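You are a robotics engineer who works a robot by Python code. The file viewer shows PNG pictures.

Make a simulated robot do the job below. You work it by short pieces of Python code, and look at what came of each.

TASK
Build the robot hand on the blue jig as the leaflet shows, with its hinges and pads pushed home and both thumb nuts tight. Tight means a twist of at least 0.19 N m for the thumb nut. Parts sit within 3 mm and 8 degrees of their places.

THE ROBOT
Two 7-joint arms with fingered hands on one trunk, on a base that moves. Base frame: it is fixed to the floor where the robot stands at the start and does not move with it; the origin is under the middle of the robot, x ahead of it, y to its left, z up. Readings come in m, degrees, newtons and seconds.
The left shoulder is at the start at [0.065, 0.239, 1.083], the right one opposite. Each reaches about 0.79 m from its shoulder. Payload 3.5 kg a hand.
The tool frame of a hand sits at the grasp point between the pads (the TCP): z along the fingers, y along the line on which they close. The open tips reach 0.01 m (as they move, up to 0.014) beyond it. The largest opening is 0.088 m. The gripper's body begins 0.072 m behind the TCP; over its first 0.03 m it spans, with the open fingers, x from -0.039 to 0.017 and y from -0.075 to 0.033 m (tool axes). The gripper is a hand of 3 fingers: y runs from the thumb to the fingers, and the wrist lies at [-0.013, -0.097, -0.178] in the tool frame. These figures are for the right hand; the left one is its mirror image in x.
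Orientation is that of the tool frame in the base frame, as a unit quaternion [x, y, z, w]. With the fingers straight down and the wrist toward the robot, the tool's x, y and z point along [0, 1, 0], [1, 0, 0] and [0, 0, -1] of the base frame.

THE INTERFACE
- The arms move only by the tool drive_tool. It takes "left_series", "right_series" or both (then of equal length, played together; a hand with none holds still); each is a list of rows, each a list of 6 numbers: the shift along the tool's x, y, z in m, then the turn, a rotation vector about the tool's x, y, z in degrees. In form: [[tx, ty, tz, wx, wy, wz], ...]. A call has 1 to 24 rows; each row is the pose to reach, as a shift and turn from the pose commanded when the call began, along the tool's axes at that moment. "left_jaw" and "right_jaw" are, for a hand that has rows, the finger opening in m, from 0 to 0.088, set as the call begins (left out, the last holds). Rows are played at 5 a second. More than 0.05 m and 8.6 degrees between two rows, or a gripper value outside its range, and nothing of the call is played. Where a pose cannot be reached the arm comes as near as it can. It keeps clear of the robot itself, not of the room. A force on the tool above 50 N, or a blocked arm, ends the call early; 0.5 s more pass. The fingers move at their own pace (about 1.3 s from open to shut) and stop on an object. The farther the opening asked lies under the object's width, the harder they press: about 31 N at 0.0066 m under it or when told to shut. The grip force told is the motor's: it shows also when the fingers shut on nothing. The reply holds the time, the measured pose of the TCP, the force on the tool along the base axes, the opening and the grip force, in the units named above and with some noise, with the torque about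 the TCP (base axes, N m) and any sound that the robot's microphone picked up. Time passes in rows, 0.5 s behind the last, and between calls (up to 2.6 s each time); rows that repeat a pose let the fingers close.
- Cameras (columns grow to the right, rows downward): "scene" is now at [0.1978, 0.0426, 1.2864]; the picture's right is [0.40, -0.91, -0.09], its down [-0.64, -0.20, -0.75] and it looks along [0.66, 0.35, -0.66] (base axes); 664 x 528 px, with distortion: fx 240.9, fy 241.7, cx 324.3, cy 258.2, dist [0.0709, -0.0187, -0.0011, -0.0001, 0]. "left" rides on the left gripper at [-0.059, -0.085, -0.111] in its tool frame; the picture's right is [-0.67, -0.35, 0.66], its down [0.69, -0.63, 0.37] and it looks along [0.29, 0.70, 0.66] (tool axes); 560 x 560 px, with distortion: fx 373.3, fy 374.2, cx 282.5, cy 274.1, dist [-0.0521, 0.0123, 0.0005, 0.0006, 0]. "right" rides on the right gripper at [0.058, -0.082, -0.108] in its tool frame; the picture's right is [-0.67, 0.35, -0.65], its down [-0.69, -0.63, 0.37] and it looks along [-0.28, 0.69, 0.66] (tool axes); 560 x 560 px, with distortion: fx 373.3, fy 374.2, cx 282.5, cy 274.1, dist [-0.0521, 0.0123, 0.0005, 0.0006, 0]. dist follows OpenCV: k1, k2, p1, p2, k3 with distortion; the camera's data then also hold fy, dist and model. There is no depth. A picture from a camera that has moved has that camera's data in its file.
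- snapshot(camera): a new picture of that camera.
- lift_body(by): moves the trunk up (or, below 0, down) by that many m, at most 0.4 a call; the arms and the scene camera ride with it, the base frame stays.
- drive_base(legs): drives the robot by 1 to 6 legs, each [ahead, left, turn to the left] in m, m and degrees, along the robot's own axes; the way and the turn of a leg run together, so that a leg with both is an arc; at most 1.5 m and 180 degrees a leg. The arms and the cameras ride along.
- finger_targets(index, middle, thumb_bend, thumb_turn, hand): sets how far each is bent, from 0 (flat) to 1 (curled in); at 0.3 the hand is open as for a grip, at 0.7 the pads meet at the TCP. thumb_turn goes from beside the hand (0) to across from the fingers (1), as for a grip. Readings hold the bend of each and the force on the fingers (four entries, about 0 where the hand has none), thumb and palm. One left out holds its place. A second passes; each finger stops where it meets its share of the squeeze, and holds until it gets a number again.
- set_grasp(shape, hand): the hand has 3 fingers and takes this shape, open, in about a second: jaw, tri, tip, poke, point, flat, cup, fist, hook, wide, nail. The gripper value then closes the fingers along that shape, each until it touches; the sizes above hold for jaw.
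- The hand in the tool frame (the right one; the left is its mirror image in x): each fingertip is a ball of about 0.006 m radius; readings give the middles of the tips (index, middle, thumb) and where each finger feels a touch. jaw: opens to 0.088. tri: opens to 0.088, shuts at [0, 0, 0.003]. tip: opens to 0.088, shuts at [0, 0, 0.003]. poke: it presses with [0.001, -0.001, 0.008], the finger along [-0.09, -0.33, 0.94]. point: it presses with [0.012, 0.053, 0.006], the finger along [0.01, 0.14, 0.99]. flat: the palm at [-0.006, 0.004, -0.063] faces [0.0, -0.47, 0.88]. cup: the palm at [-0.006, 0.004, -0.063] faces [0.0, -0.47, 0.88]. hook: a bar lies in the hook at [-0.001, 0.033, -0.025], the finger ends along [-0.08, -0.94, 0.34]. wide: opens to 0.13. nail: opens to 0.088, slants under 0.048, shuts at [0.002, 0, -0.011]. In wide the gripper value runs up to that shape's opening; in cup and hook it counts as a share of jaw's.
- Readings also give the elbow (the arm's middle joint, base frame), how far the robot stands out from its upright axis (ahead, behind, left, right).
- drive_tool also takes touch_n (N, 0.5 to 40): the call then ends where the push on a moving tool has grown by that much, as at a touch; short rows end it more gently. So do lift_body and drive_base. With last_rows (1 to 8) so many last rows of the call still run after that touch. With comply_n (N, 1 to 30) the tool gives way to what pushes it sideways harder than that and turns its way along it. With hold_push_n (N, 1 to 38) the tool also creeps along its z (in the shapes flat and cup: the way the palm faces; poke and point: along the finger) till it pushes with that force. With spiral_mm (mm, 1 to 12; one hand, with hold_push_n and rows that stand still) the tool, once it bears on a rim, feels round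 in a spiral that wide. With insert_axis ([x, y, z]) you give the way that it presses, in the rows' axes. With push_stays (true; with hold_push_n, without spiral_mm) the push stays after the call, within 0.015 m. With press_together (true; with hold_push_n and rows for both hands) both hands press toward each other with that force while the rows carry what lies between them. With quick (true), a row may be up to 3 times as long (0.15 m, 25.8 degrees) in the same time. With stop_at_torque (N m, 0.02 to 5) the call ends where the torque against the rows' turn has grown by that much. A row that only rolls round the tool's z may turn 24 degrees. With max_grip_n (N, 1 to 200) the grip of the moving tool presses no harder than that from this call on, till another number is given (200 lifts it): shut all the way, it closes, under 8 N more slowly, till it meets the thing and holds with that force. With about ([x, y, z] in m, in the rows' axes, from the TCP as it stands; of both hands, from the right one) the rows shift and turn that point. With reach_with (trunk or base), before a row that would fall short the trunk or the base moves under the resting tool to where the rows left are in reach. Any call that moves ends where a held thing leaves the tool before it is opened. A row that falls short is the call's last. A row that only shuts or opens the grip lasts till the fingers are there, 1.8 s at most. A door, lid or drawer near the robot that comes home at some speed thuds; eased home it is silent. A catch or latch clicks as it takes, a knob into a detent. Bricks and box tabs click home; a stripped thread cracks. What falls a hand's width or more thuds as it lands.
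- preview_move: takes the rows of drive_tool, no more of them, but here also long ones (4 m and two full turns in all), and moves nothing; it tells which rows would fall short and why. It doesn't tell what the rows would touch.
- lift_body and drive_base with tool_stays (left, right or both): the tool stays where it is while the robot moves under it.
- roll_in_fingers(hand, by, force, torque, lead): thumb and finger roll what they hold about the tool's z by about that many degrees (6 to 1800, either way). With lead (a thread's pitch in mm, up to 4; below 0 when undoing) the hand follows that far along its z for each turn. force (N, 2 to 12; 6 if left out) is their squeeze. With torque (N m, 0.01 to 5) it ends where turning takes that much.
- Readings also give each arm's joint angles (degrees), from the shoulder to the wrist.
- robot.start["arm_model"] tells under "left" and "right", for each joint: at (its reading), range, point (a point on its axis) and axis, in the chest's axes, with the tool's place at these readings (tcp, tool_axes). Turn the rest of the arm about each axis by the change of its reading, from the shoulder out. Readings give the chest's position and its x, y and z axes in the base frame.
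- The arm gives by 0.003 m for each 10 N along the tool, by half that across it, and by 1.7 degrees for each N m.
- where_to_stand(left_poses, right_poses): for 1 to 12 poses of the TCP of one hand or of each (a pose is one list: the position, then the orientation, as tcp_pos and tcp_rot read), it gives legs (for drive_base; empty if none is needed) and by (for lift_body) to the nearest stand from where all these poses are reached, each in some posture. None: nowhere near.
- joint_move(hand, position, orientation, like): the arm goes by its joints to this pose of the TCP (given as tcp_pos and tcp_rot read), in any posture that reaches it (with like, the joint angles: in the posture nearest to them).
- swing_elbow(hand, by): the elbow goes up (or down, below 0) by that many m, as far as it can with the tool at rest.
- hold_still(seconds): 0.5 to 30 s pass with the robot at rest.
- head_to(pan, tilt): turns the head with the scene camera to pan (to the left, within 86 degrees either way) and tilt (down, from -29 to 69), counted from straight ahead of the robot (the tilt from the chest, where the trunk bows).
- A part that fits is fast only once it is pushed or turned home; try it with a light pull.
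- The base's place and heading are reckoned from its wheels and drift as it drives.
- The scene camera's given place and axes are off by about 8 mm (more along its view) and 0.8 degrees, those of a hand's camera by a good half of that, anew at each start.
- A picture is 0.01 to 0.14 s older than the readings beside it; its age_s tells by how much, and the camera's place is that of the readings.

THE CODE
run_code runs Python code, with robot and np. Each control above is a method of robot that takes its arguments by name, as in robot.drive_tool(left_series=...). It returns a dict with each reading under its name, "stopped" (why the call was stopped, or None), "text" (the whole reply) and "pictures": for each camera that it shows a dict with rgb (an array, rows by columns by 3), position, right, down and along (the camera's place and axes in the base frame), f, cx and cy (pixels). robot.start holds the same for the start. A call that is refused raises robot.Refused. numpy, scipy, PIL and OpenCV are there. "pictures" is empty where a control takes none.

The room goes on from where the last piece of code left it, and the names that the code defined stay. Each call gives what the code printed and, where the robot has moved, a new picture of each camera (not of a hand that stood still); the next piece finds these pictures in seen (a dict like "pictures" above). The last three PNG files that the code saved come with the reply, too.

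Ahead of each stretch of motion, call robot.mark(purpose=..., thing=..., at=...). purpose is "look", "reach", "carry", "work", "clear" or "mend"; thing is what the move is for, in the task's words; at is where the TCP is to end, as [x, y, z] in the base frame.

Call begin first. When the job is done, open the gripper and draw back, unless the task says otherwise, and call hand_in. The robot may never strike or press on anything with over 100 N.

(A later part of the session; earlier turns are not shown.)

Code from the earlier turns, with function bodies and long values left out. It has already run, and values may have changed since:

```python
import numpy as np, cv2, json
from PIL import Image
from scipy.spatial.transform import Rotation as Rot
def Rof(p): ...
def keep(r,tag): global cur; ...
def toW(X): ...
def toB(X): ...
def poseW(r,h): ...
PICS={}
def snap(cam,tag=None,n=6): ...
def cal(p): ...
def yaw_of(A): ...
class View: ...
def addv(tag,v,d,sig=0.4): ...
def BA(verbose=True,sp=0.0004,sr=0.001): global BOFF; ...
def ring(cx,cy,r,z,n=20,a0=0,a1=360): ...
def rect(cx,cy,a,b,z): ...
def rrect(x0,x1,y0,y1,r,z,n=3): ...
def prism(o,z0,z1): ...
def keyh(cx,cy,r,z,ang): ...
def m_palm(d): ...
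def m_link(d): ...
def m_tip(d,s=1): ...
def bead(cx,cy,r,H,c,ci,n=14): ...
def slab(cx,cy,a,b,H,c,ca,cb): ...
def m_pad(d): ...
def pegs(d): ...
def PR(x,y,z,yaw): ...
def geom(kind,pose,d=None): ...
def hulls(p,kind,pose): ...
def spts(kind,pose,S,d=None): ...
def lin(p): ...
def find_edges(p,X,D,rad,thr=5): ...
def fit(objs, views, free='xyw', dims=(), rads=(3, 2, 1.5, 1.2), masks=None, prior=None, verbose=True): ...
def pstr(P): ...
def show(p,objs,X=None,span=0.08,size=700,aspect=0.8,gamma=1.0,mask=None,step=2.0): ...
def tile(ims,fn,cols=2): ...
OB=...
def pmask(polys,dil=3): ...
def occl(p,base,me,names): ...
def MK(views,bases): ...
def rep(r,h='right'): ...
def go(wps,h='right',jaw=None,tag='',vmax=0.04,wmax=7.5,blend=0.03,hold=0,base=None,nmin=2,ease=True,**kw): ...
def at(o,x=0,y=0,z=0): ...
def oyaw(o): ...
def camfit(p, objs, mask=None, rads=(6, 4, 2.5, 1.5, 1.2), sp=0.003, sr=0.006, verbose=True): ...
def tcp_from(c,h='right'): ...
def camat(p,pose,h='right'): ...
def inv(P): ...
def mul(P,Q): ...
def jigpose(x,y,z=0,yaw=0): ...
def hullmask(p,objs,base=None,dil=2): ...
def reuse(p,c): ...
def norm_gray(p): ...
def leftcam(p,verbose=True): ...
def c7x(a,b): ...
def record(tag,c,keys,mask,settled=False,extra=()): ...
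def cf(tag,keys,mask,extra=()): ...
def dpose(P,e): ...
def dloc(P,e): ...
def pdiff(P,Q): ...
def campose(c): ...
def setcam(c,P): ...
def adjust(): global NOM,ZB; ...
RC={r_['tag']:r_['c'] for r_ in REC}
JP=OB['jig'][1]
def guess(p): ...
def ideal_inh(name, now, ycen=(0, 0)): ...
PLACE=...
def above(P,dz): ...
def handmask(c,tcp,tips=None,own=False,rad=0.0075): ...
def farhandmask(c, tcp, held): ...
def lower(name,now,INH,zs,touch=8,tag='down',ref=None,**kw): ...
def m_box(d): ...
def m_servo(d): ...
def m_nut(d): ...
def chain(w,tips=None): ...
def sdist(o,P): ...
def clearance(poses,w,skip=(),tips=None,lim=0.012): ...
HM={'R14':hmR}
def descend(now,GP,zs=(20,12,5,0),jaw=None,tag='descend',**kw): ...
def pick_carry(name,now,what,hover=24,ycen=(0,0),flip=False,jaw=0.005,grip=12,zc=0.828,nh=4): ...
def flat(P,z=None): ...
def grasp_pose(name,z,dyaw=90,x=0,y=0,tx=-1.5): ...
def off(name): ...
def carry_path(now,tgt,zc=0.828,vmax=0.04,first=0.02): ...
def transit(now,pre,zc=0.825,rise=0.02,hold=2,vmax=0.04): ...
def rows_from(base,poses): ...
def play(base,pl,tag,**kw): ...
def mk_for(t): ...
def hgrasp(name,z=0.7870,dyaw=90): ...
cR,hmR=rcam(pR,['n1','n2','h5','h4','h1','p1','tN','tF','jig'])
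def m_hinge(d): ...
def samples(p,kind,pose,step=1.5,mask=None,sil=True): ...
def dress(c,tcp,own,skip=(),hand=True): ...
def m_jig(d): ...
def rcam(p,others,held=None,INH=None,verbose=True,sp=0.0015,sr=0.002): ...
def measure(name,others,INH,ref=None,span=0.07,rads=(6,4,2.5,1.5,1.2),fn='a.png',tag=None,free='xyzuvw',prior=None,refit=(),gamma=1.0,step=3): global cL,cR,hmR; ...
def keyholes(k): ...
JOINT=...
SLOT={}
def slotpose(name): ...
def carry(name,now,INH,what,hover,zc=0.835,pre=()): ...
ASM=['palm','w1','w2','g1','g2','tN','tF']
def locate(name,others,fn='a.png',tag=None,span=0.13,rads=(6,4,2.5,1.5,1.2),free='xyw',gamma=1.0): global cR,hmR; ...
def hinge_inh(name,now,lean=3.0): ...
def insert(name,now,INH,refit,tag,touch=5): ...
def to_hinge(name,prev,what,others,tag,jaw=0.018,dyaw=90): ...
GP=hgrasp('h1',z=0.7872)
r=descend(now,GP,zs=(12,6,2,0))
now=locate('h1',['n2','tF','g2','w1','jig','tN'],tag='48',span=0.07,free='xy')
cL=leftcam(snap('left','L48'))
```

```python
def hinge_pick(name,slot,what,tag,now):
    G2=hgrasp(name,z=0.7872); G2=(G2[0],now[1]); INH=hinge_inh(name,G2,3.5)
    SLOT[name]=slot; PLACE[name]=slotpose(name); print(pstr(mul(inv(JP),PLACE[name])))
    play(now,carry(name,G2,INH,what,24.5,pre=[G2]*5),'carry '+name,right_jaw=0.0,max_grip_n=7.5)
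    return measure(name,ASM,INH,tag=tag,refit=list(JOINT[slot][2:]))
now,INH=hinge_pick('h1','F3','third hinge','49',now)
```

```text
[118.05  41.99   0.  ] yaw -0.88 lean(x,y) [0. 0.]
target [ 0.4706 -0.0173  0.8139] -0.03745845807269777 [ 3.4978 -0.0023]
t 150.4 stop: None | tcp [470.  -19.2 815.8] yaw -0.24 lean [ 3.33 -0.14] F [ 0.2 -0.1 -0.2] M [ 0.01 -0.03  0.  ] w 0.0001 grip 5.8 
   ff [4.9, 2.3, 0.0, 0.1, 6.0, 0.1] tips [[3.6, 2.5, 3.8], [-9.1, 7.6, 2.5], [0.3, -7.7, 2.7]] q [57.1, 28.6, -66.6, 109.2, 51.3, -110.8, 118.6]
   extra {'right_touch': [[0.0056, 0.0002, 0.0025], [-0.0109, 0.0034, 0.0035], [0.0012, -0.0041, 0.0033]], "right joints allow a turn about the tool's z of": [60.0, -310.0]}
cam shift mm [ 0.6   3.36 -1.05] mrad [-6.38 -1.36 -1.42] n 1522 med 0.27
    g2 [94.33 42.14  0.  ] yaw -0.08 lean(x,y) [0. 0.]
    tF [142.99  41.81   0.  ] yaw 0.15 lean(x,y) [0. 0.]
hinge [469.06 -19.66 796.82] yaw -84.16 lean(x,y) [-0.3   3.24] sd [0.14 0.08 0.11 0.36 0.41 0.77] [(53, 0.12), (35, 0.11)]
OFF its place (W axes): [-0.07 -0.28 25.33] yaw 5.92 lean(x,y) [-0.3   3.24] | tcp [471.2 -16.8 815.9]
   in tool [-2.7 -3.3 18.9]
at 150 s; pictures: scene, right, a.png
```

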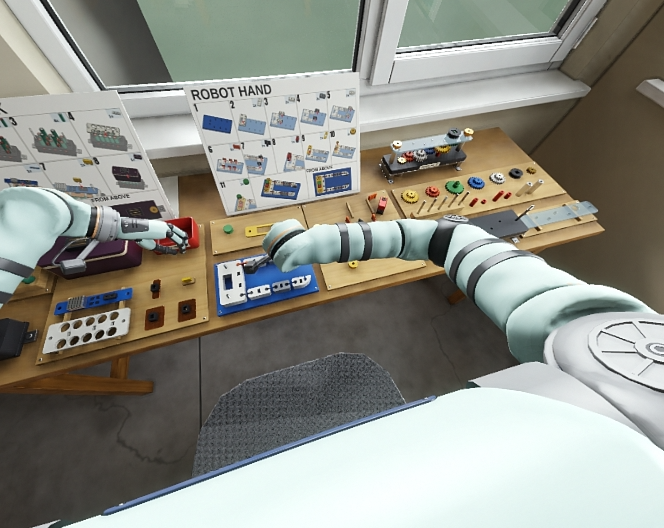

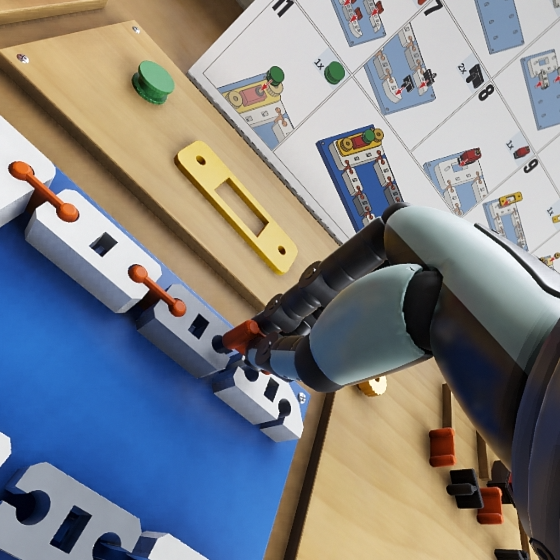

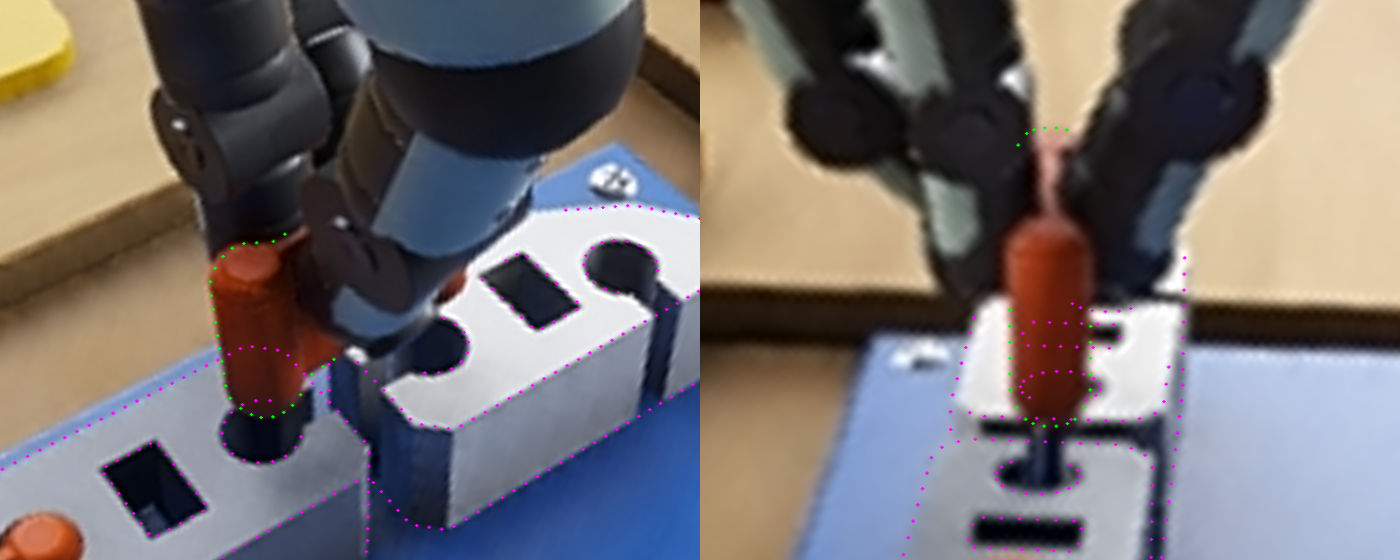

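```python
def align(name,now,INH,tag,z=20.5,others=None,refit=None,**kw):
    z0=off(name)[2]; play(now,[mul(above(PLACE[name],a),inv(INH)) for a in np.linspace(z0,z,4)[1:]],'align '+name)
    return measure(name,others or ASM,INH,tag=tag,refit=list(JOINT[SLOT[name]][2:]) if refit is None else refit,rads=(3,2,1.5),**kw)
def good(name,mm=1.4,deg=3.5):
    P=OB[name][1]; Q=PLACE[name]; return np.linalg.norm(off(name)[:2])<mm and np.degrees(Rot.from_matrix(P[1]@Q[1].T).magnitude())<deg
now,INH=align('h1',now,INH,'50',fn='b.png')
assert good('h1',1.8)
now,INH=insert('h1',now,INH,['g2','tF'],'51')
```

```text
t 151.3 stop: None | tcp [468.7 -20.2 812.9] yaw -6.19 lean [3.48 2.62] F [ 0.4  0.1 -0.6] M [-0.02 -0.01 -0.01] w 0.0001 grip 4.8 
   ff [4.7, 2.3, 0.1, 0.0, 5.9, 0.0] tips [[3.6, 2.5, 3.8], [-9.1, 7.6, 2.5], [0.3, -7.7, 2.7]] q [55.7, 28.0, -65.9, 108.7, 51.0, -112.4, 124.6]
   extra {'right_touch': [[0.0062, -0.0008, 0.0031], [-0.0108, 0.0025, 0.0034], [0.0005, -0.0037, 0.0036]], "right joints allow a turn about the tool's z of": [40.0, -80.0]}
cam shift mm [ 0.59  2.16 -0.4 ] mrad [-6.65 -1.3  -1.39] n 1409 med 0.26
    g2 [94.36 42.15  0.  ] yaw -0.12 lean(x,y) [0. 0.]
    tF [143.09  41.78   0.  ] yaw 0.09 lean(x,y) [0. 0.]
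hinge [469.44 -19.93 792.78] yaw -90.02 lean(x,y) [ 0.72 -0.16] sd [0.15 0.1  0.17 0.48 0.49 0.8 ] [(54, 0.15), (36, 0.24)]
OFF its place (W axes): [ 0.31 -0.48 21.3 ] yaw 0.11 lean(x,y) [ 0.72 -0.16] | tcp [471.9 -18.4 812.1]
   in tool [-2.6 -3.3 19.1]
t 152.8 stop: None | tcp [467.  -20.1 800.4] yaw -6.60 lean [3.97 2.52] F [0.2 0.7 2.6] M [0.   0.02 0.  ] w 0.0001 grip 7.8 
   ff [5.7, 2.9, 0.1, 0.0, 9.6, 0.0] tips [[3.6, 2.5, 3.8], [-9.1, 7.6, 2.5], [0.0, -7.8, 2.2]] q [54.7, 27.4, -67.1, 107.6, 48.3, -111.3, 125.1]
   extra {'right_touch': [[0.0078, -0.0006, 0.0047], [-0.0112, 0.0035, 0.0022], [0.0008, -0.0059, 0.0049]], "right joints allow a turn about the tool's z of": [60.0, -80.0]}
cam shift mm [-0.12  2.27 -0.2 ] mrad [-12.31  -3.25  -2.87] n 1438 med 0.37
    g2 [94.62 41.99  0.  ] yaw -0.84 lean(x,y) [0. 0.]
    tF [144.03  42.28   0.  ] yaw 3.55 lean(x,y) [0. 0.]
hinge [467.54 -19.24 781.06] yaw -93.89 lean(x,y) [-1.4  -0.62] sd [0.48 0.27 0.23 0.91 1.59 1.26] [(25, 0.35), (16, 0.04)]
OFF its place (W axes): [-1.26  0.83  9.58] yaw -3.76 lean(x,y) [-1.4  -0.62] | tcp [469.7 -17.7 800.7]
   in tool [-2.6 -3.3 19.3]
at 153 s; pictures: scene, right, b.png, a.png
```

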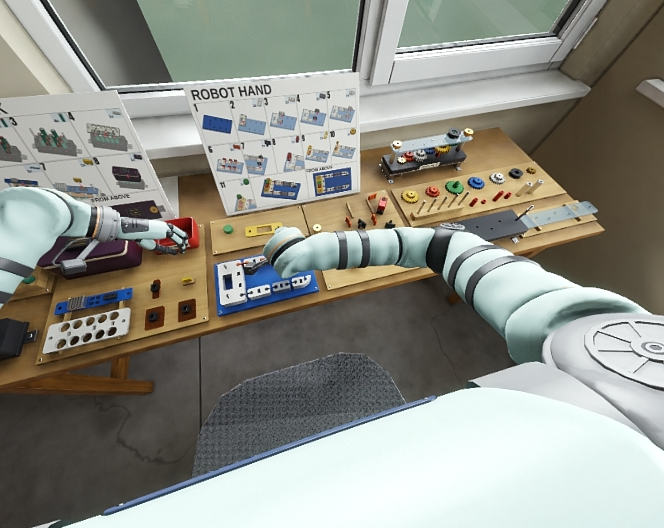

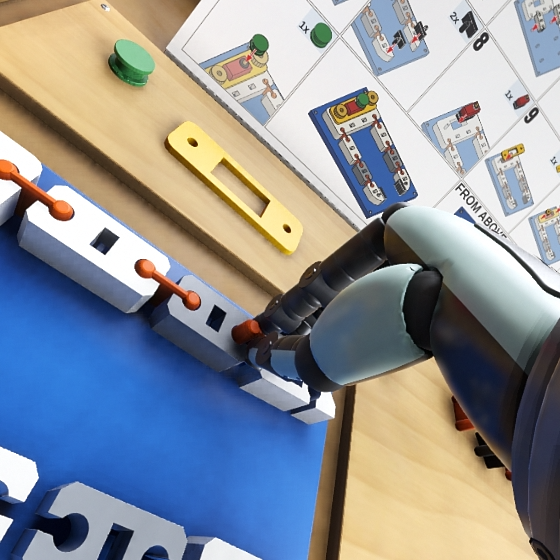

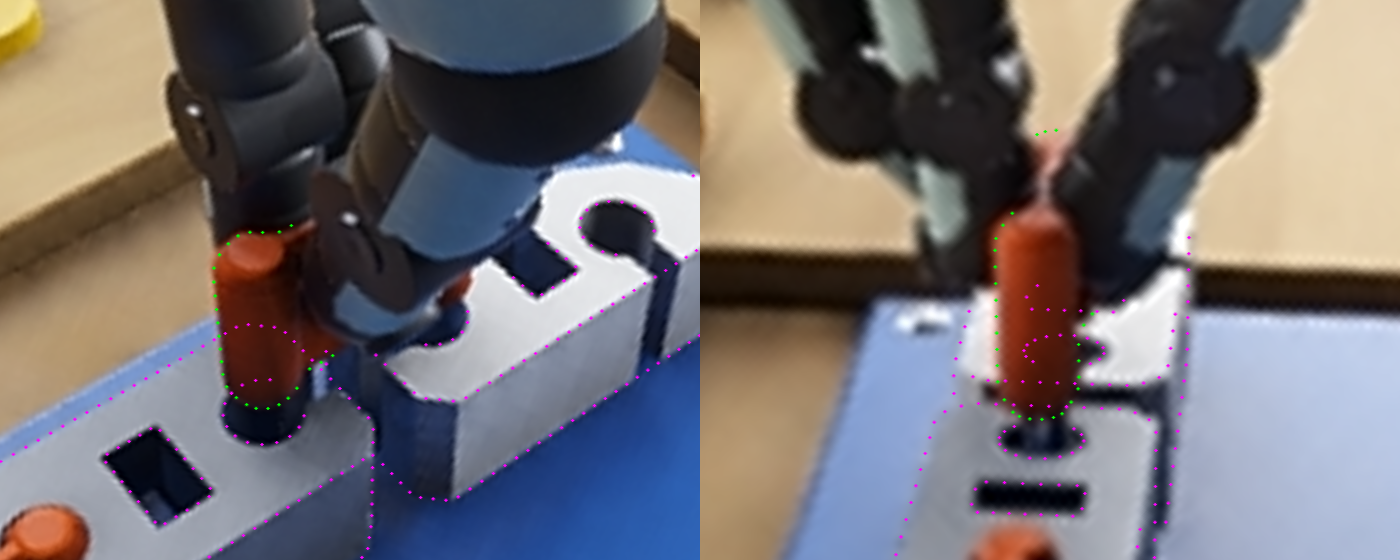

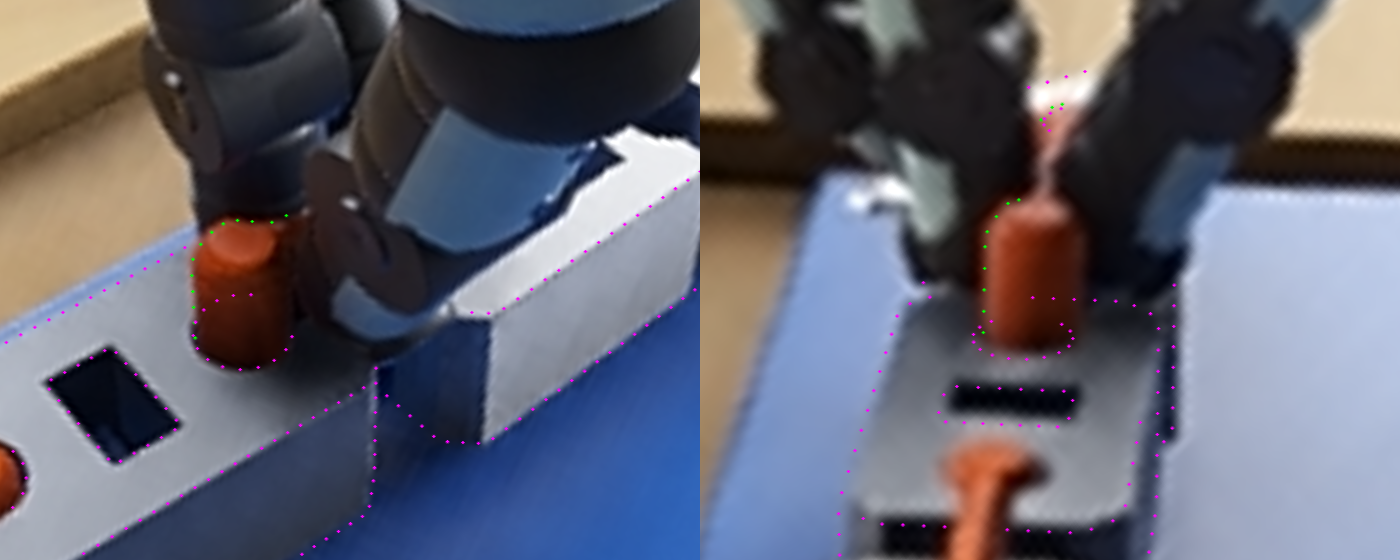

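```python
OB['tF'][1]=jigpose(143,41.9); OB['g2'][1]=jigpose(94.1,42.1); OB['w1'][1]=jigpose(41.1,41.9); OB['palm'][1]=jigpose(0,-0.1,0,-0.15); PLACE['h1']=slotpose('h1')
now=to_hinge('h4','h1','fourth hinge',['n1','n2','p1','s1','s2','h3','tF','tN'],'52')
cL=leftcam(PICS['L52']); cL=dress(cL,now,False)
Image.fromarray(show(cL,[OB[k] for k in ASM],X=[0.425,0.03,0.79],span=0.16,size=1200,aspect=0.6,step=3)).save('b.png')
```

```text
95.20443284258612 {'h4': 6.2, 'p1': 1.5, 's1': 9.3}
Traceback (most recent call last):
  File "code86", line 3, in <module>
    now=to_hinge('h4','h1','fourth hinge',['n1','n2','p1','s1','s2','h3','tF','tN'],'52')
  File "code81", line 5, in to_hinge
    assert min(cl.values())>1.5
           ^^^^^^^^^^^^^^^^^^^^
AssertionError
at 153 s; pictures: none, as the robot has not moved
```

```python
now=to_hinge('h4','h1','fourth hinge',['n1','n2','p1','s1','s2','h3','tF','tN'],'52',jaw=0.015)
cL=leftcam(PICS['L52']); cL=dress(cL,now,False)
Image.fromarray(show(cL,[OB[k] for k in ASM],X=[0.425,0.03,0.79],span=0.16,size=1200,aspect=0.6,step=3)).save('b.png')
```

```text
95.20443284258612 {'h4': 4.7, 'p1': 2.2, 's1': 9.4}
20 {'h4': 9.3}
t 158.4 stop: None | tcp [ 537.3 -220.6  800.9] yaw 95.53 lean [-0.16  1.04] F [ 0.7  0.3 -0.2] M [ 0.01  0.01 -0.03] w 0.0171 grip 0.1 
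   ff [0.0, 0.0, 0.1, 0.0, 0.0, 0.0] tips [[4.5, 13.1, 4.8], [-9.2, 12.9, 3.1], [0.9, -14.8, 1.1]] q [62.4, 52.9, -64.1, 67.7, 138.9, -76.6, -61.5]
   extra {"right joints allow a turn about the tool's z of": [40.0, -180.0]}
cam shift mm [1.   1.1  0.56] mrad [-3.97  2.17 -1.37] n 1175 med 0.21
hinge [ 540.27 -220.42  769.01] yaw 4.90 lean(x,y) [0. 0.] sd [0.05 0.06 0.47] [(60, 0.14)]
moved [0. 0. 0.] tcp [ 537.3 -219.1  800.2] yaw 95.49 lean [-0.24  0.61] | part in tool [-2.9 -1.9 31.2] dyaw -90.59
left cam shift [ 0.02  0.24  0.24 -0.25  1.6  -0.81] n 129 med 0.08
at 158 s; pictures: scene, right, a.png, b.png
```

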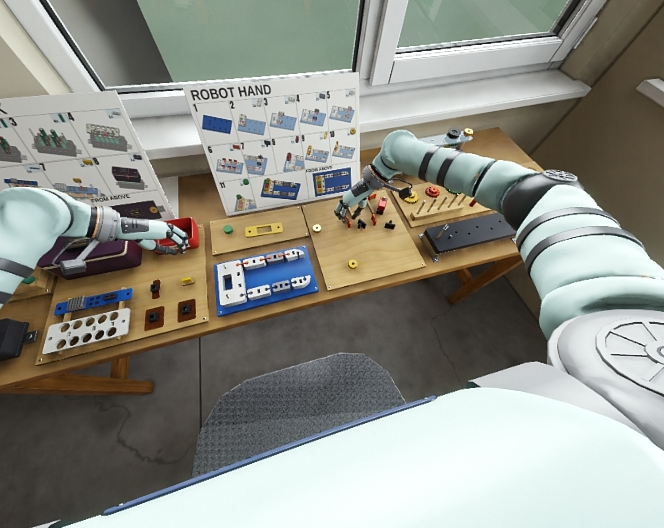

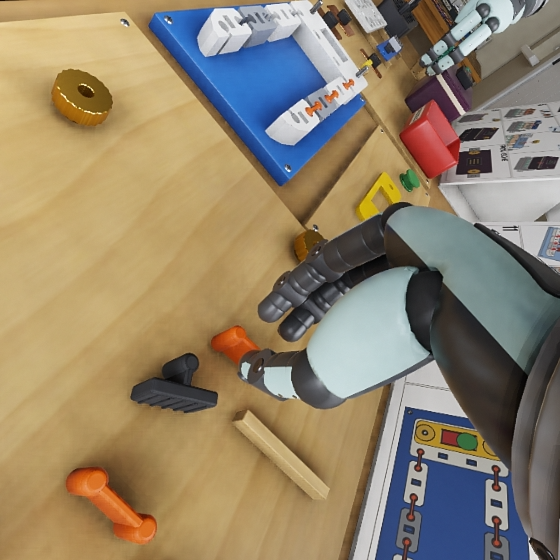

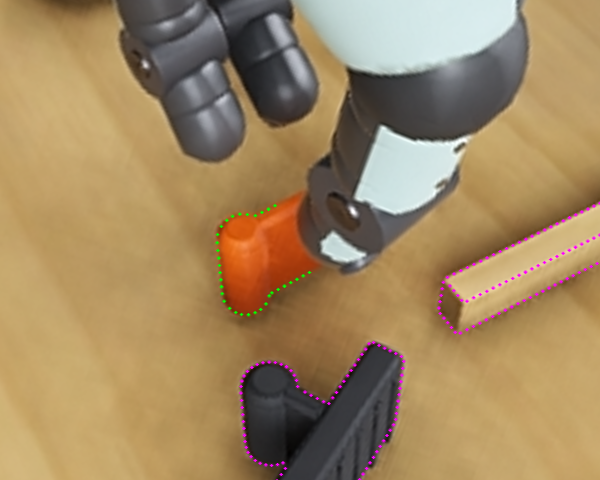

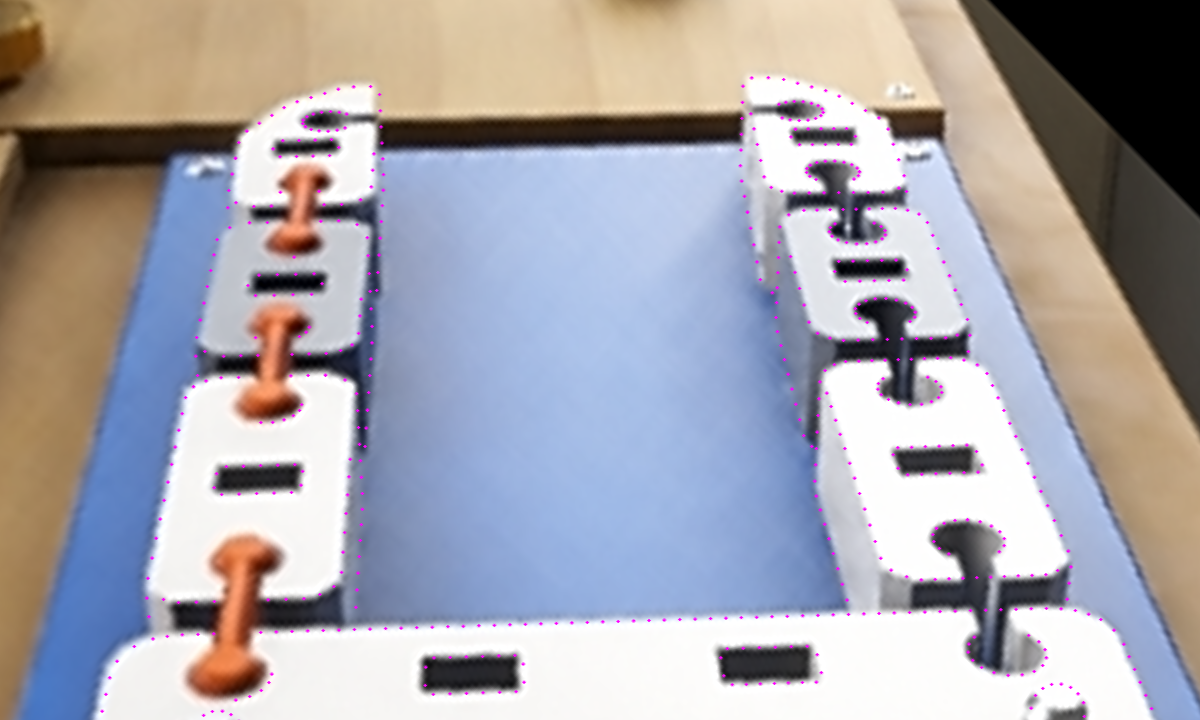

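```python
def rcam(p,others,held=None,INH=None,verbose=True,sp=0.0006,sr=0.0003):
    c=guess(p)
    if held is not None: held[1]=mul(tcp_from(c),INH)
    hm=handmask(c,tcp_from(c),own=True); objs=[OB[k] for k in others]
    c1=camfit(dress(c,tcp_from(c),True),objs,hm,rads=(5,3,2),sp=0.0015,sr=0.0006,verbose=False)
    c2=camfit(setcam(c1,(c1['position'],Rof(c1))),objs,hm,rads=(1.5,1.2),sp=0.0015,sr=0.0003,verbose=False)
    if verbose: print('cam vs reported',pdiff(campose(c2),campose(c)).round(1))
    global AREP; AREP=tcp_from(c)[1]
    return c2,hm
GP=hgrasp('h4',z=0.7872)
r=descend(now,GP,zs=(9,4,1,0))
now=locate('h4',['n1','n2','p1','s1','s2','h3','tF','tN'],tag='53',free='xy',fn=None)
d=(hgrasp('h4')[0]-now[0])*1000; print('to go',d.round(1)); assert np.linalg.norm(d)<3
now,INH=hinge_pick('h4','N1','fourth hinge','54',now)
```

```text
t 159.4 stop: None | tcp [ 538.2 -222.5  786.6] yaw 94.95 lean [0.02 0.34] F [-0.3 -0.3  0.3] M [-0.04  0.04  0.  ] w 0.0171 grip 0.0 
   ff [0.1, 0.0, 0.0, 0.0, 0.1, 0.0] tips [[4.5, 13.1, 4.8], [-9.2, 12.9, 3.1], [0.9, -14.8, 1.1]] q [61.5, 51.6, -64.1, 65.9, 137.5, -75.6, -62.7]
   extra {"right joints allow a turn about the tool's z of": [40.0, -180.0]}
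cam vs reported [-0.2  0.2  1.2 -6.9 -0.3 -2. ]
hinge [ 540.3  -220.33  769.01] yaw 4.90 lean(x,y) [0. 0.] sd [0.05 0.04] [(77, 0.19)]
moved [0.  0.1 0. ] tcp [ 538.7 -220.6  786.2] yaw 94.98 lean [0.08 0.01] | part in tool [-1.6  0.1 17.2] dyaw -90.08
to go [-0.5  1.1  0.8]
[ 11.95 -42.11   0.  ] yaw -0.03 lean(x,y) [0. 0.]
target [0.3849 0.0876 0.8139] 0.8128081974673551 [3.4975 0.0496]
t 164.4 stop: None | tcp [385.   88.6 816.1] yaw 0.80 lean [3.77 0.25] F [-0.  -0.2  0.4] M [-0.02 -0.03  0.  ] w 0.0017 grip 7.5 
   ff [4.2, 2.5, 0.0, 0.1, 6.0, 0.1] tips [[5.2, 2.5, 2.6], [-9.0, 5.2, 3.2], [0.6, -7.6, 1.7]] q [59.4, 9.0, -74.6, 105.1, 57.0, -130.3, 138.5]
   extra {'right_touch': [[0.0067, -0.0004, 0.004], [-0.0099, 0.001, 0.0025], [-0.0002, -0.0046, 0.0022]], "right joints allow a turn about the tool's z of": [30.0, -90.0]}
cam vs reported [ 0.1  0.9 -0.4 -1.   2.8  2. ]
    palm [0.04 0.03 0.  ] yaw -0.02 lean(x,y) [0. 0.]
    w2 [ 40.8  -41.94   0.05] yaw 0.42 lean(x,y) [0. 0.]
hinge [384.14  87.85 796.07] yaw -88.73 lean(x,y) [0.44 2.48] sd [0.05 0.05 0.06 0.27 0.22 0.25] [(69, 0.09), (58, 0.12)]
OFF its place (W axes): [ 0.53  2.24 24.59] yaw 0.67 lean(x,y) [0.44 2.48] | tcp [387.1  90.  815. ]
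   in tool [-2.1 -4.1 18.7]
at 164 s; pictures: scene, right, a.png
```

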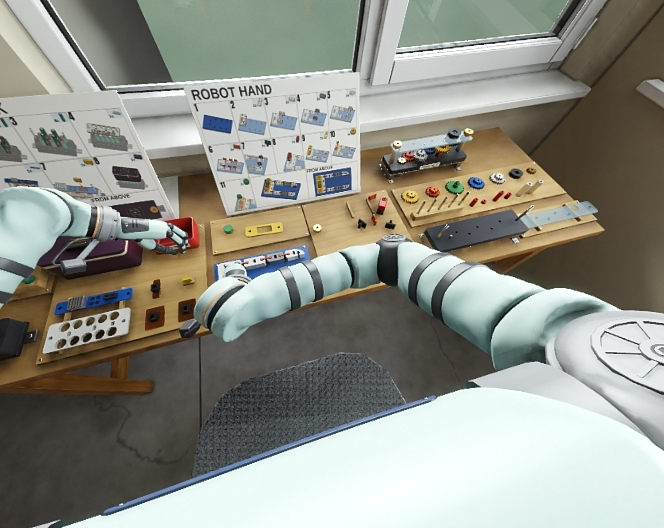

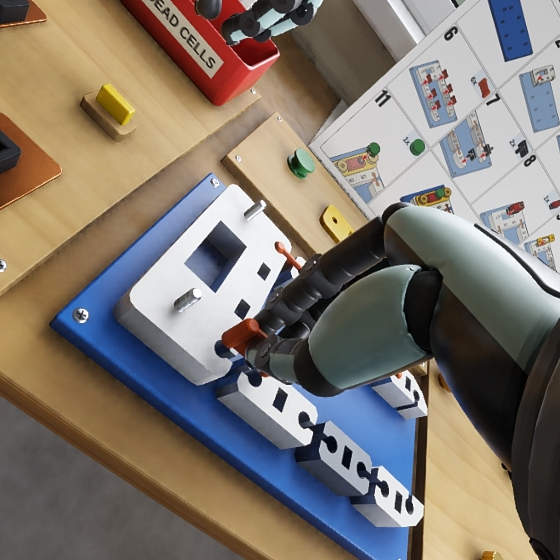

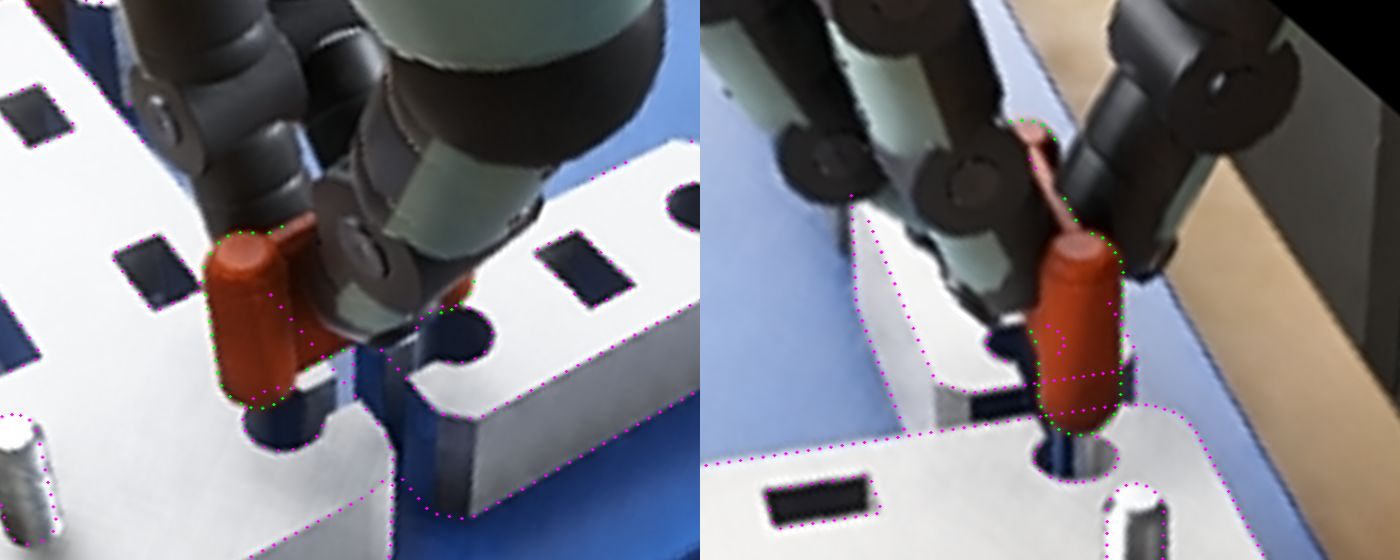

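```python
def insert(name,now,INH,tag,touch=5,others=None):
    z0=off(name)[2]; zend=18-(INH[0][2]*1000-9.5)+1.6
    zs=[z for z in(z0-2,21.5,19.7) if z<z0-0.5 and z>19.5]+list(np.linspace(18.2,zend,4))
    r,last=lower(name,now,INH,zs,touch=touch)
    return measure(name,others or ASM,INH,tag=tag,rads=(3,2,1.5),span=0.06)
now,INH=align('h4',now,INH,'55',fn=None)
assert good('h4',1.8)
now,INH=insert('h4',now,INH,'56')
```

```text
t 165.2 stop: None | tcp [384.7  83.9 812.4] yaw 0.16 lean [4.2  2.63] F [-1.3  0.1 -0.4] M [0.   0.02 0.  ] w 0.0017 grip 7.5 
   ff [4.3, 2.5, 0.0, 0.1, 6.0, 0.0] tips [[5.2, 2.5, 2.6], [-9.0, 5.2, 3.2], [0.6, -7.6, 1.7]] q [58.7, 10.7, -75.6, 106.6, 53.9, -127.0, 138.9]
   extra {'right_touch': [[0.007, 0.0, 0.0026], [-0.0101, 0.0013, 0.0032], [-0.0002, -0.0034, 0.0017]], "right joints allow a turn about the tool's z of": [30.0, -90.0]}
cam vs reported [ 1.1 -0.4 -0.8 -1.6  1.4  1.8]
    palm [0.05 0.07 0.  ] yaw -0.03 lean(x,y) [0. 0.]
    w2 [ 40.77 -41.92   0.05] yaw 0.34 lean(x,y) [0. 0.]
hinge [384.21  84.99 791.96] yaw -89.26 lean(x,y) [-0.05  0.01] sd [0.06 0.06 0.07 0.3  0.22 0.29] [(69, 0.09), (54, 0.11)]
OFF its place (W axes): [ 0.57 -0.64 20.47] yaw 0.16 lean(x,y) [-0.05  0.01] | tcp [387.1  86.3 810.9]
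   in tool [-2.1 -4.3 18.6]
t 166.6 stop: None | tcp [383.8  84.5 801.1] yaw -0.41 lean [4.36 2.43] F [ 0.   0.5 -0.8] M [-0.02 -0.01 -0.03] w 0.0018 grip 7.0 
   ff [4.3, 2.5, 0.1, 0.0, 6.0, 0.1] tips [[5.2, 2.5, 2.6], [-9.0, 5.2, 3.2], [0.1, -8.9, 1.6]] q [58.2, 10.6, -76.7, 105.2, 52.1, -125.1, 138.8]
   extra {'right_touch': [[0.007, -0.0007, 0.0029], [-0.0105, 0.0015, 0.0028], [0.0002, -0.0038, 0.002]], "right joints allow a turn about the tool's z of": [30.0, -120.0]}
cam vs reported [ 1.1  1.  -0.1 -3.9  0.7  0. ]
hinge [383.83  84.62 780.89] yaw -89.10 lean(x,y) [0.63 0.25] sd [0.32 0.1  0.07 0.35 0.99 0.43] [(29, 0.06), (27, 0.09)]
OFF its place (W axes): [ 0.18 -1.01  9.41] yaw 0.32 lean(x,y) [0.63 0.25] | tcp [387.1  85.9 799.6]
   in tool [-2.  -4.7 18.3]
at 167 s; pictures: scene, right, a.png
```

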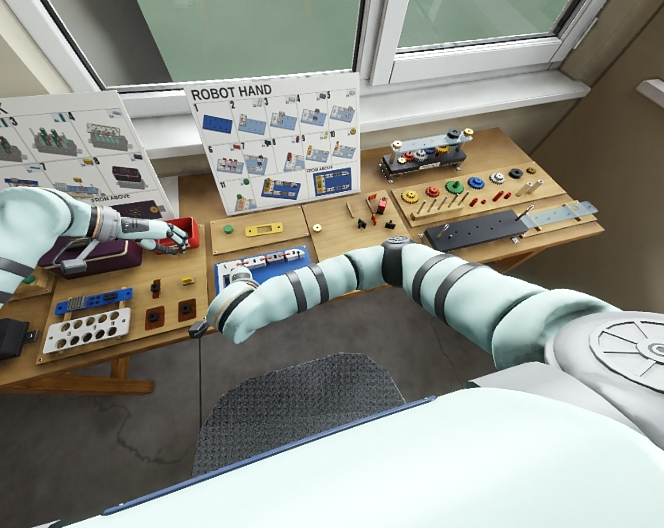

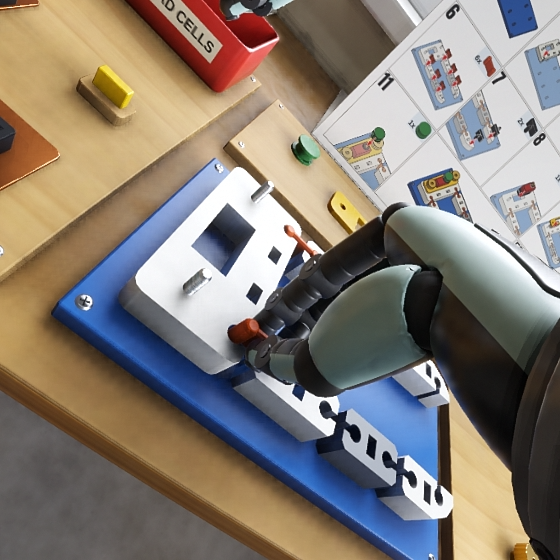

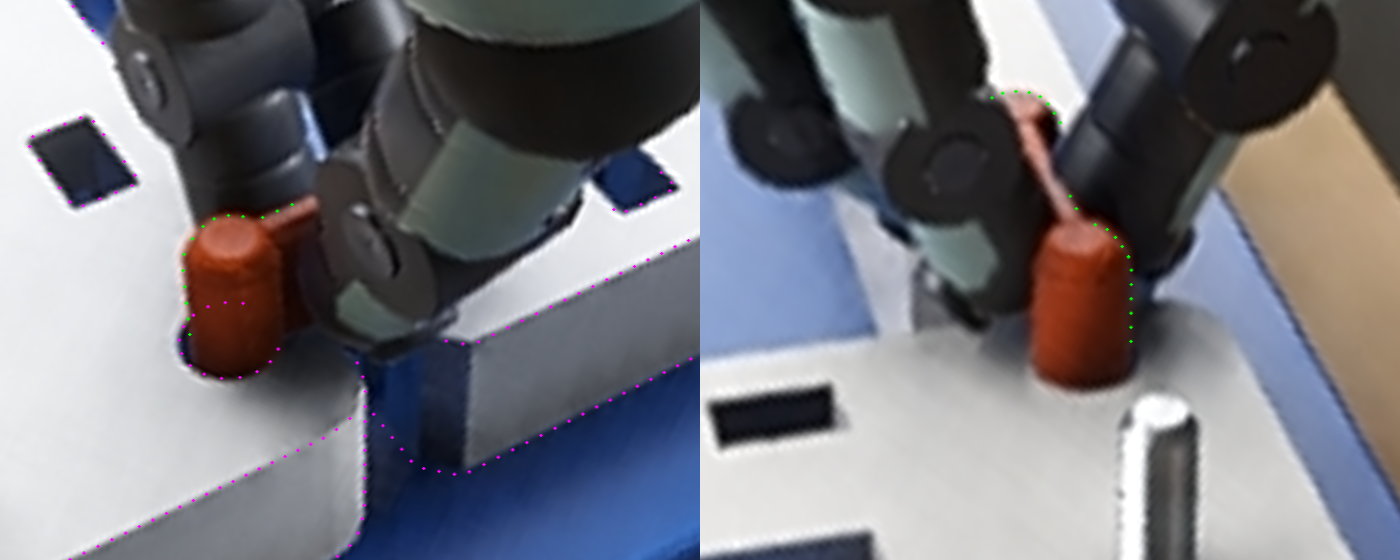

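```python
now=(now[0],AREP)
now=to_hinge('h3','h4','fifth hinge',['n1','n2','p1','p2','s1','s2','h2','servo'],'57',jaw=0.016)
RC['R57']=cR; HM['R57']=hmR
```

```text
86.81666331455374 {'h3': 5.2, 'p1': 4.6, 'p2': 8.7, 'servo': 11.2}
18 {'h3': 9.8}
t 171.9 stop: None | tcp [ 524.6 -299.7  805.6] yaw 86.76 lean [-0.31  0.28] F [ 0.3  0.3 -0.8] M [-0.03  0.01  0.01] w 0.0159 grip 0.1 
   ff [0.1, 0.1, 0.0, 0.0, 0.0, 0.0] tips [[5.2, 14.2, 2.8], [-8.7, 13.7, 2.5], [-0.6, -14.4, 1.8]] q [61.8, 63.8, -70.0, 70.1, 146.1, -70.8, -66.0]
   extra {"right joints allow a turn about the tool's z of": [40.0, -180.0]}
cam vs reported [ 0.3  2.   1.4 -7.6 -2.4 -2.7]
hinge [ 530.58 -297.18  769.01] yaw -3.13 lean(x,y) [0. 0.] sd [0.05 0.05 0.34] [(63, 0.16)]
moved [0.  0.4 0. ] tcp [ 526.5 -297.3  806. ] yaw 86.57 lean [-0.18 -0.09] | part in tool [-4.2  0.5 37. ] dyaw -89.70
at 172 s; pictures: scene, right, a.png, b.png
```

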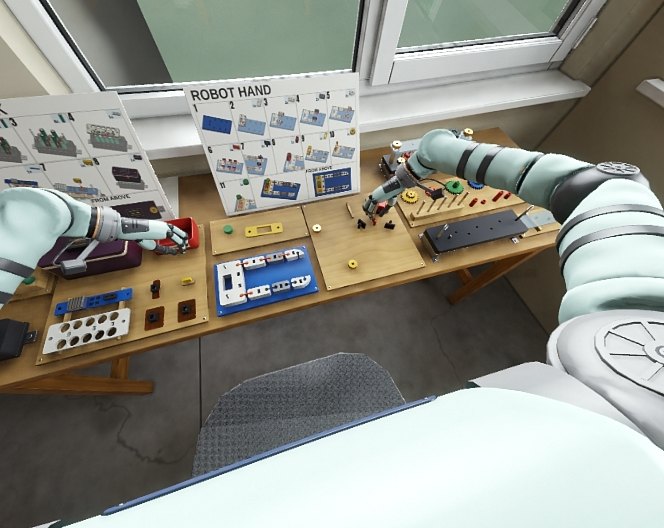

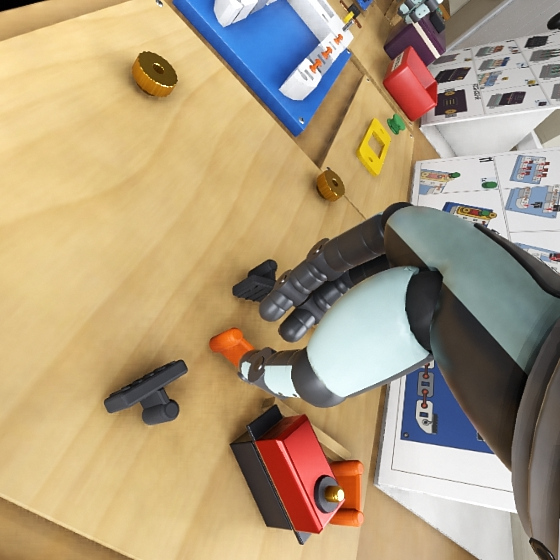

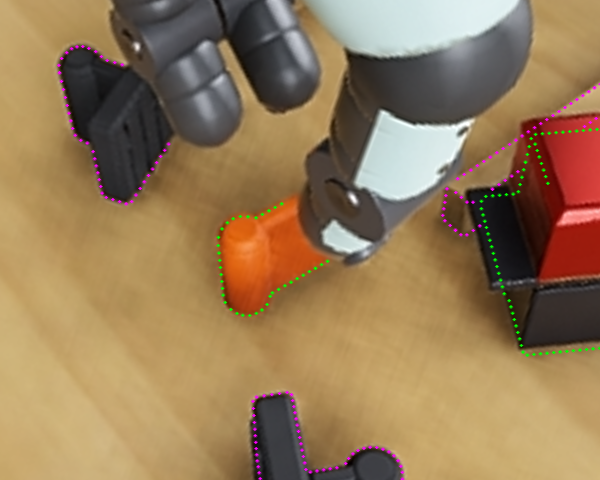

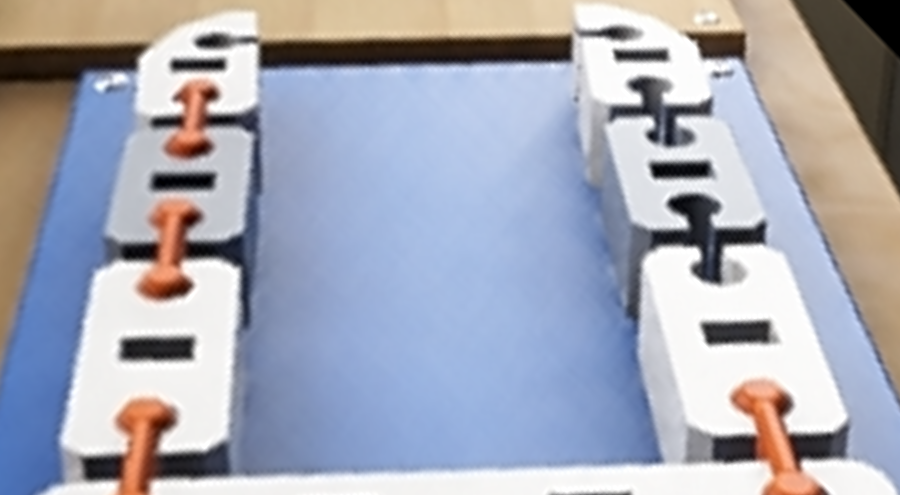

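```python
oth=['n1','n2','p1','p2','s1','h2']
GP=hgrasp('h3',z=0.7875)
r=descend(now,GP,zs=(13,7,2,0))
now=locate('h3',oth,tag='58',free='xy',fn=None); RC['R58']=cR; HM['R58']=hmR
d=(hgrasp('h3')[0]-now[0])*1000; print('to go',d.round(1)); assert np.linalg.norm(d)<3
now,INH=hinge_pick('h3','N2','fifth hinge','59',(now[0],AREP))
```

```text
t 173.0 stop: None | tcp [ 527.7 -297.2  787.7] yaw 86.98 lean [-0.1   0.13] F [ 0.5 -0.2 -1.1] M [0.   0.01 0.01] w 0.0159 grip 0.1 
   ff [0.0, 0.0, 0.0, 0.1, 0.1, 0.1] tips [[5.2, 14.2, 2.8], [-8.7, 13.7, 2.5], [-0.6, -14.4, 1.8]] q [60.5, 61.3, -69.6, 67.4, 145.2, -70.2, -68.0]
   extra {"right joints allow a turn about the tool's z of": [40.0, -180.0]}
cam vs reported [-0.6  1.7  1.4 -6.5 -4.  -2.9]
hinge [ 531.08 -296.9   769.01] yaw -3.13 lean(x,y) [0. 0.] sd [0.07 0.03] [(67, 0.17)]
moved [0.5 0.3 0. ] tcp [ 527.9 -294.1  787.8] yaw 86.94 lean [ 0.09 -0.13] | part in tool [-3.3 -2.6 18.8] dyaw -90.07
to go [ 1.2 -1.7 -0.8]
[ 69.84 -41.83   0.  ] yaw -0.11 lean(x,y) [0. 0.]
target [0.3861 0.0297 0.8139] 0.7318508715340356 [3.4975 0.0447]
t 178.5 stop: None | tcp [386.3  28.4 812.1] yaw 0.90 lean [3.83 0.  ] F [-0.2 -0.1  1.4] M [-0.02  0.04  0.03] w 0.0 grip 7.5 
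   ff [4.6, 3.6, 0.1, 0.0, 7.0, 0.0] tips [[4.5, 4.4, 2.5], [-10.0, 5.0, 3.1], [0.3, -7.1, 1.6]] q [59.8, 21.0, -77.6, 115.8, 58.2, -127.8, 140.4]
   extra {'right_touch': [[0.0067, 0.002, 0.0029], [-0.01, 0.0009, 0.0025], [-0.001, -0.0027, 0.0033]], "right joints allow a turn about the tool's z of": [20.0, -90.0]}
cam vs reported [ 0.8  1.2 -0.  -3.4 -0.7 -0.7]
    w2 [ 41.19 -41.97   0.05] yaw -0.51 lean(x,y) [0. 0.]
    g1 [ 94.07 -41.91   0.  ] yaw 179.80 lean(x,y) [0. 0.]
hinge [386.69  28.04 793.87] yaw -96.12 lean(x,y) [ 0.7  -0.19] sd [0.07 0.06 0.08 0.31 0.23 0.33] [(69, 0.06), (42, 0.25)]
OFF its place (W axes): [ 2.2   0.64 22.39] yaw -7.65 lean(x,y) [ 0.7  -0.19] | tcp [388.8  29.3 810.9]
   in tool [-1.1 -3.3 16.9]
at 179 s; pictures: scene, right, a.png
```

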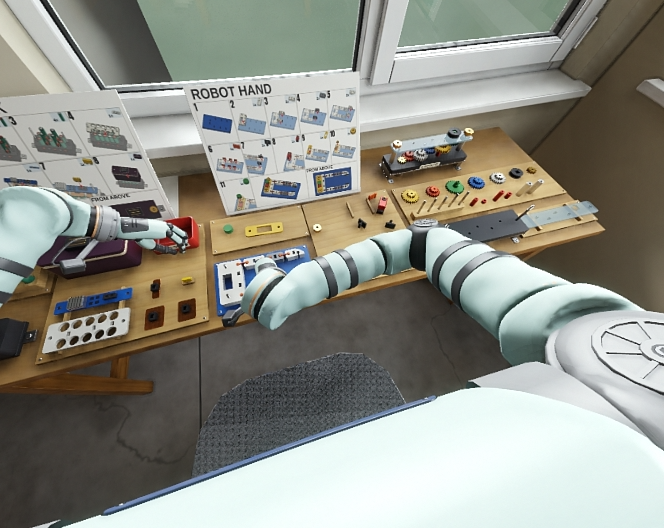

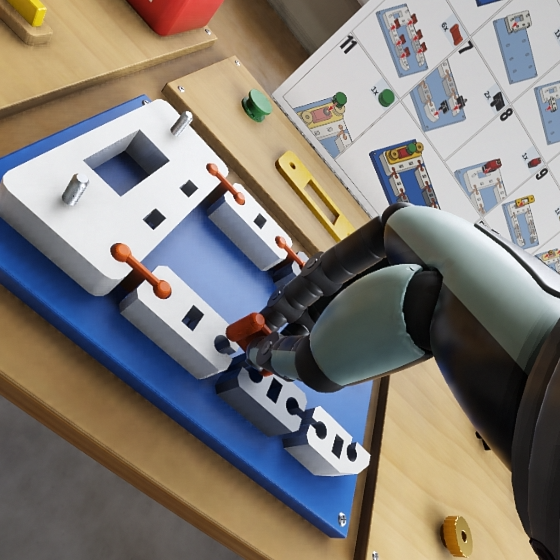

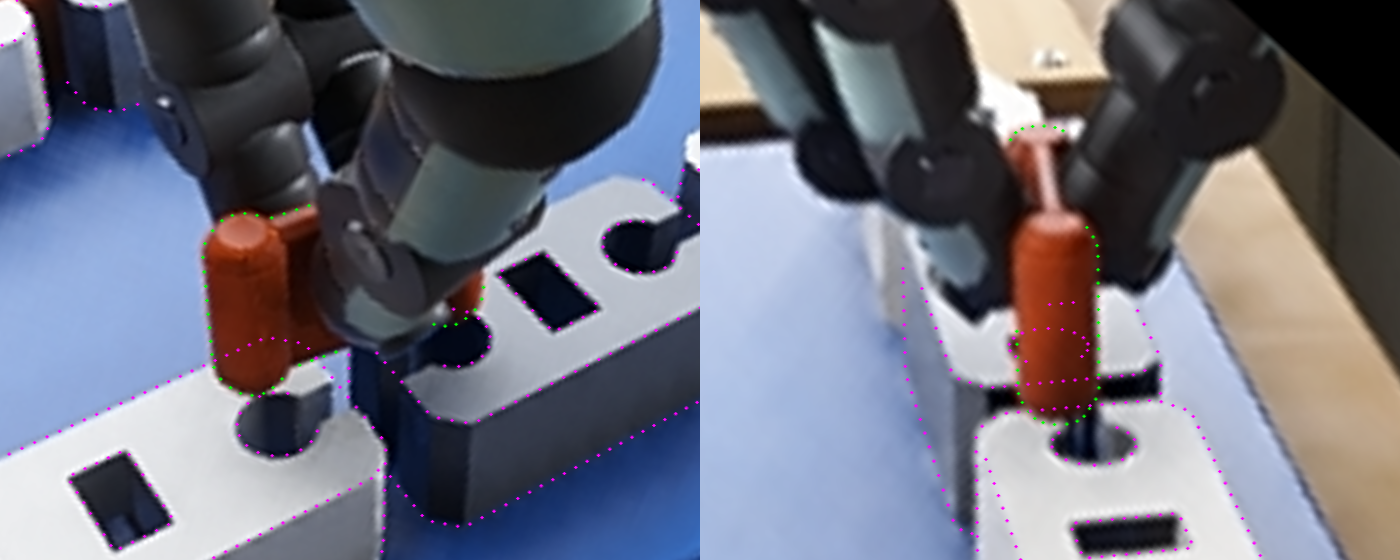

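```python
now,INH=align('h3',now,INH,'60',z=21,fn=None)
assert good('h3',1.8)
now,INH=insert('h3',now,INH,'61')
```

```text
t 179.5 stop: None | tcp [383.5  26.9 811.1] yaw 8.55 lean [4.14 0.24] F [-0.3  0.4  0.5] M [-0.02 -0.01 -0.01] w 0.0 grip 7.5 
   ff [4.6, 3.6, 0.1, 0.0, 6.9, 0.0] tips [[4.5, 4.4, 2.5], [-10.0, 5.0, 3.1], [0.3, -7.1, 1.6]] q [61.7, 23.9, -80.3, 118.0, 53.7, -118.8, 132.2]
   extra {'right_touch': [[0.007, 0.0024, 0.0034], [-0.0104, 0.0011, 0.0037], [-0.001, -0.0029, 0.0024]], "right joints allow a turn about the tool's z of": [30.0, -90.0]}
cam vs reported [ 1.1 -0.1 -0.9 -2.7  0.7  0.1]
    w2 [ 41.3  -41.99   0.05] yaw -0.54 lean(x,y) [0. 0.]
    g1 [ 94.17 -41.91   0.  ] yaw 179.73 lean(x,y) [0. 0.]
hinge [383.04  27.85 792.28] yaw -88.66 lean(x,y) [0.23 0.12] sd [0.08 0.05 0.06 0.26 0.25 0.39] [(68, 0.09), (41, 0.15)]
OFF its place (W axes): [-1.43  0.56 20.8 ] yaw -0.32 lean(x,y) [0.23 0.12] | tcp [384.9  29.5 809.3]
   in tool [-1.1 -3.3 16.8]
t 180.9 stop: None | tcp [383.3  27.3 802.7] yaw 8.55 lean [4.56 0.47] F [0.6 3.9 3.3] M [-0.   -0.02  0.04] w 0.0 grip 7.1 
   ff [4.2, 4.5, 0.1, 0.0, 7.4, 0.0] tips [[4.5, 4.4, 2.5], [-8.8, 5.3, 3.0], [0.3, -7.1, 1.6]] q [61.2, 24.1, -81.1, 117.3, 51.4, -117.0, 131.7]
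   extra {'right_touch': [[0.0064, 0.0008, 0.0034], [-0.0099, 0.0012, 0.003], [-0.0008, -0.0033, 0.0027]], "right joints allow a turn about the tool's z of": [30.0, -150.0]}
cam vs reported [ 0.2  0.3 -1.1 -2.5  0.8  1.9]
hinge [384.68  26.52 786.44] yaw -89.60 lean(x,y) [-0.53  5.06] sd [0.14 0.09 0.09 0.35 0.49 0.35] [(39, 0.08), (28, 0.15)]
OFF its place (W axes): [ 0.2  -0.77 14.96] yaw -1.22 lean(x,y) [-0.53  5.06] | tcp [386.4  29.  802.9]
   in tool [-2.1 -3.3 16.2]
at 181 s; pictures: scene, right, a.png
```

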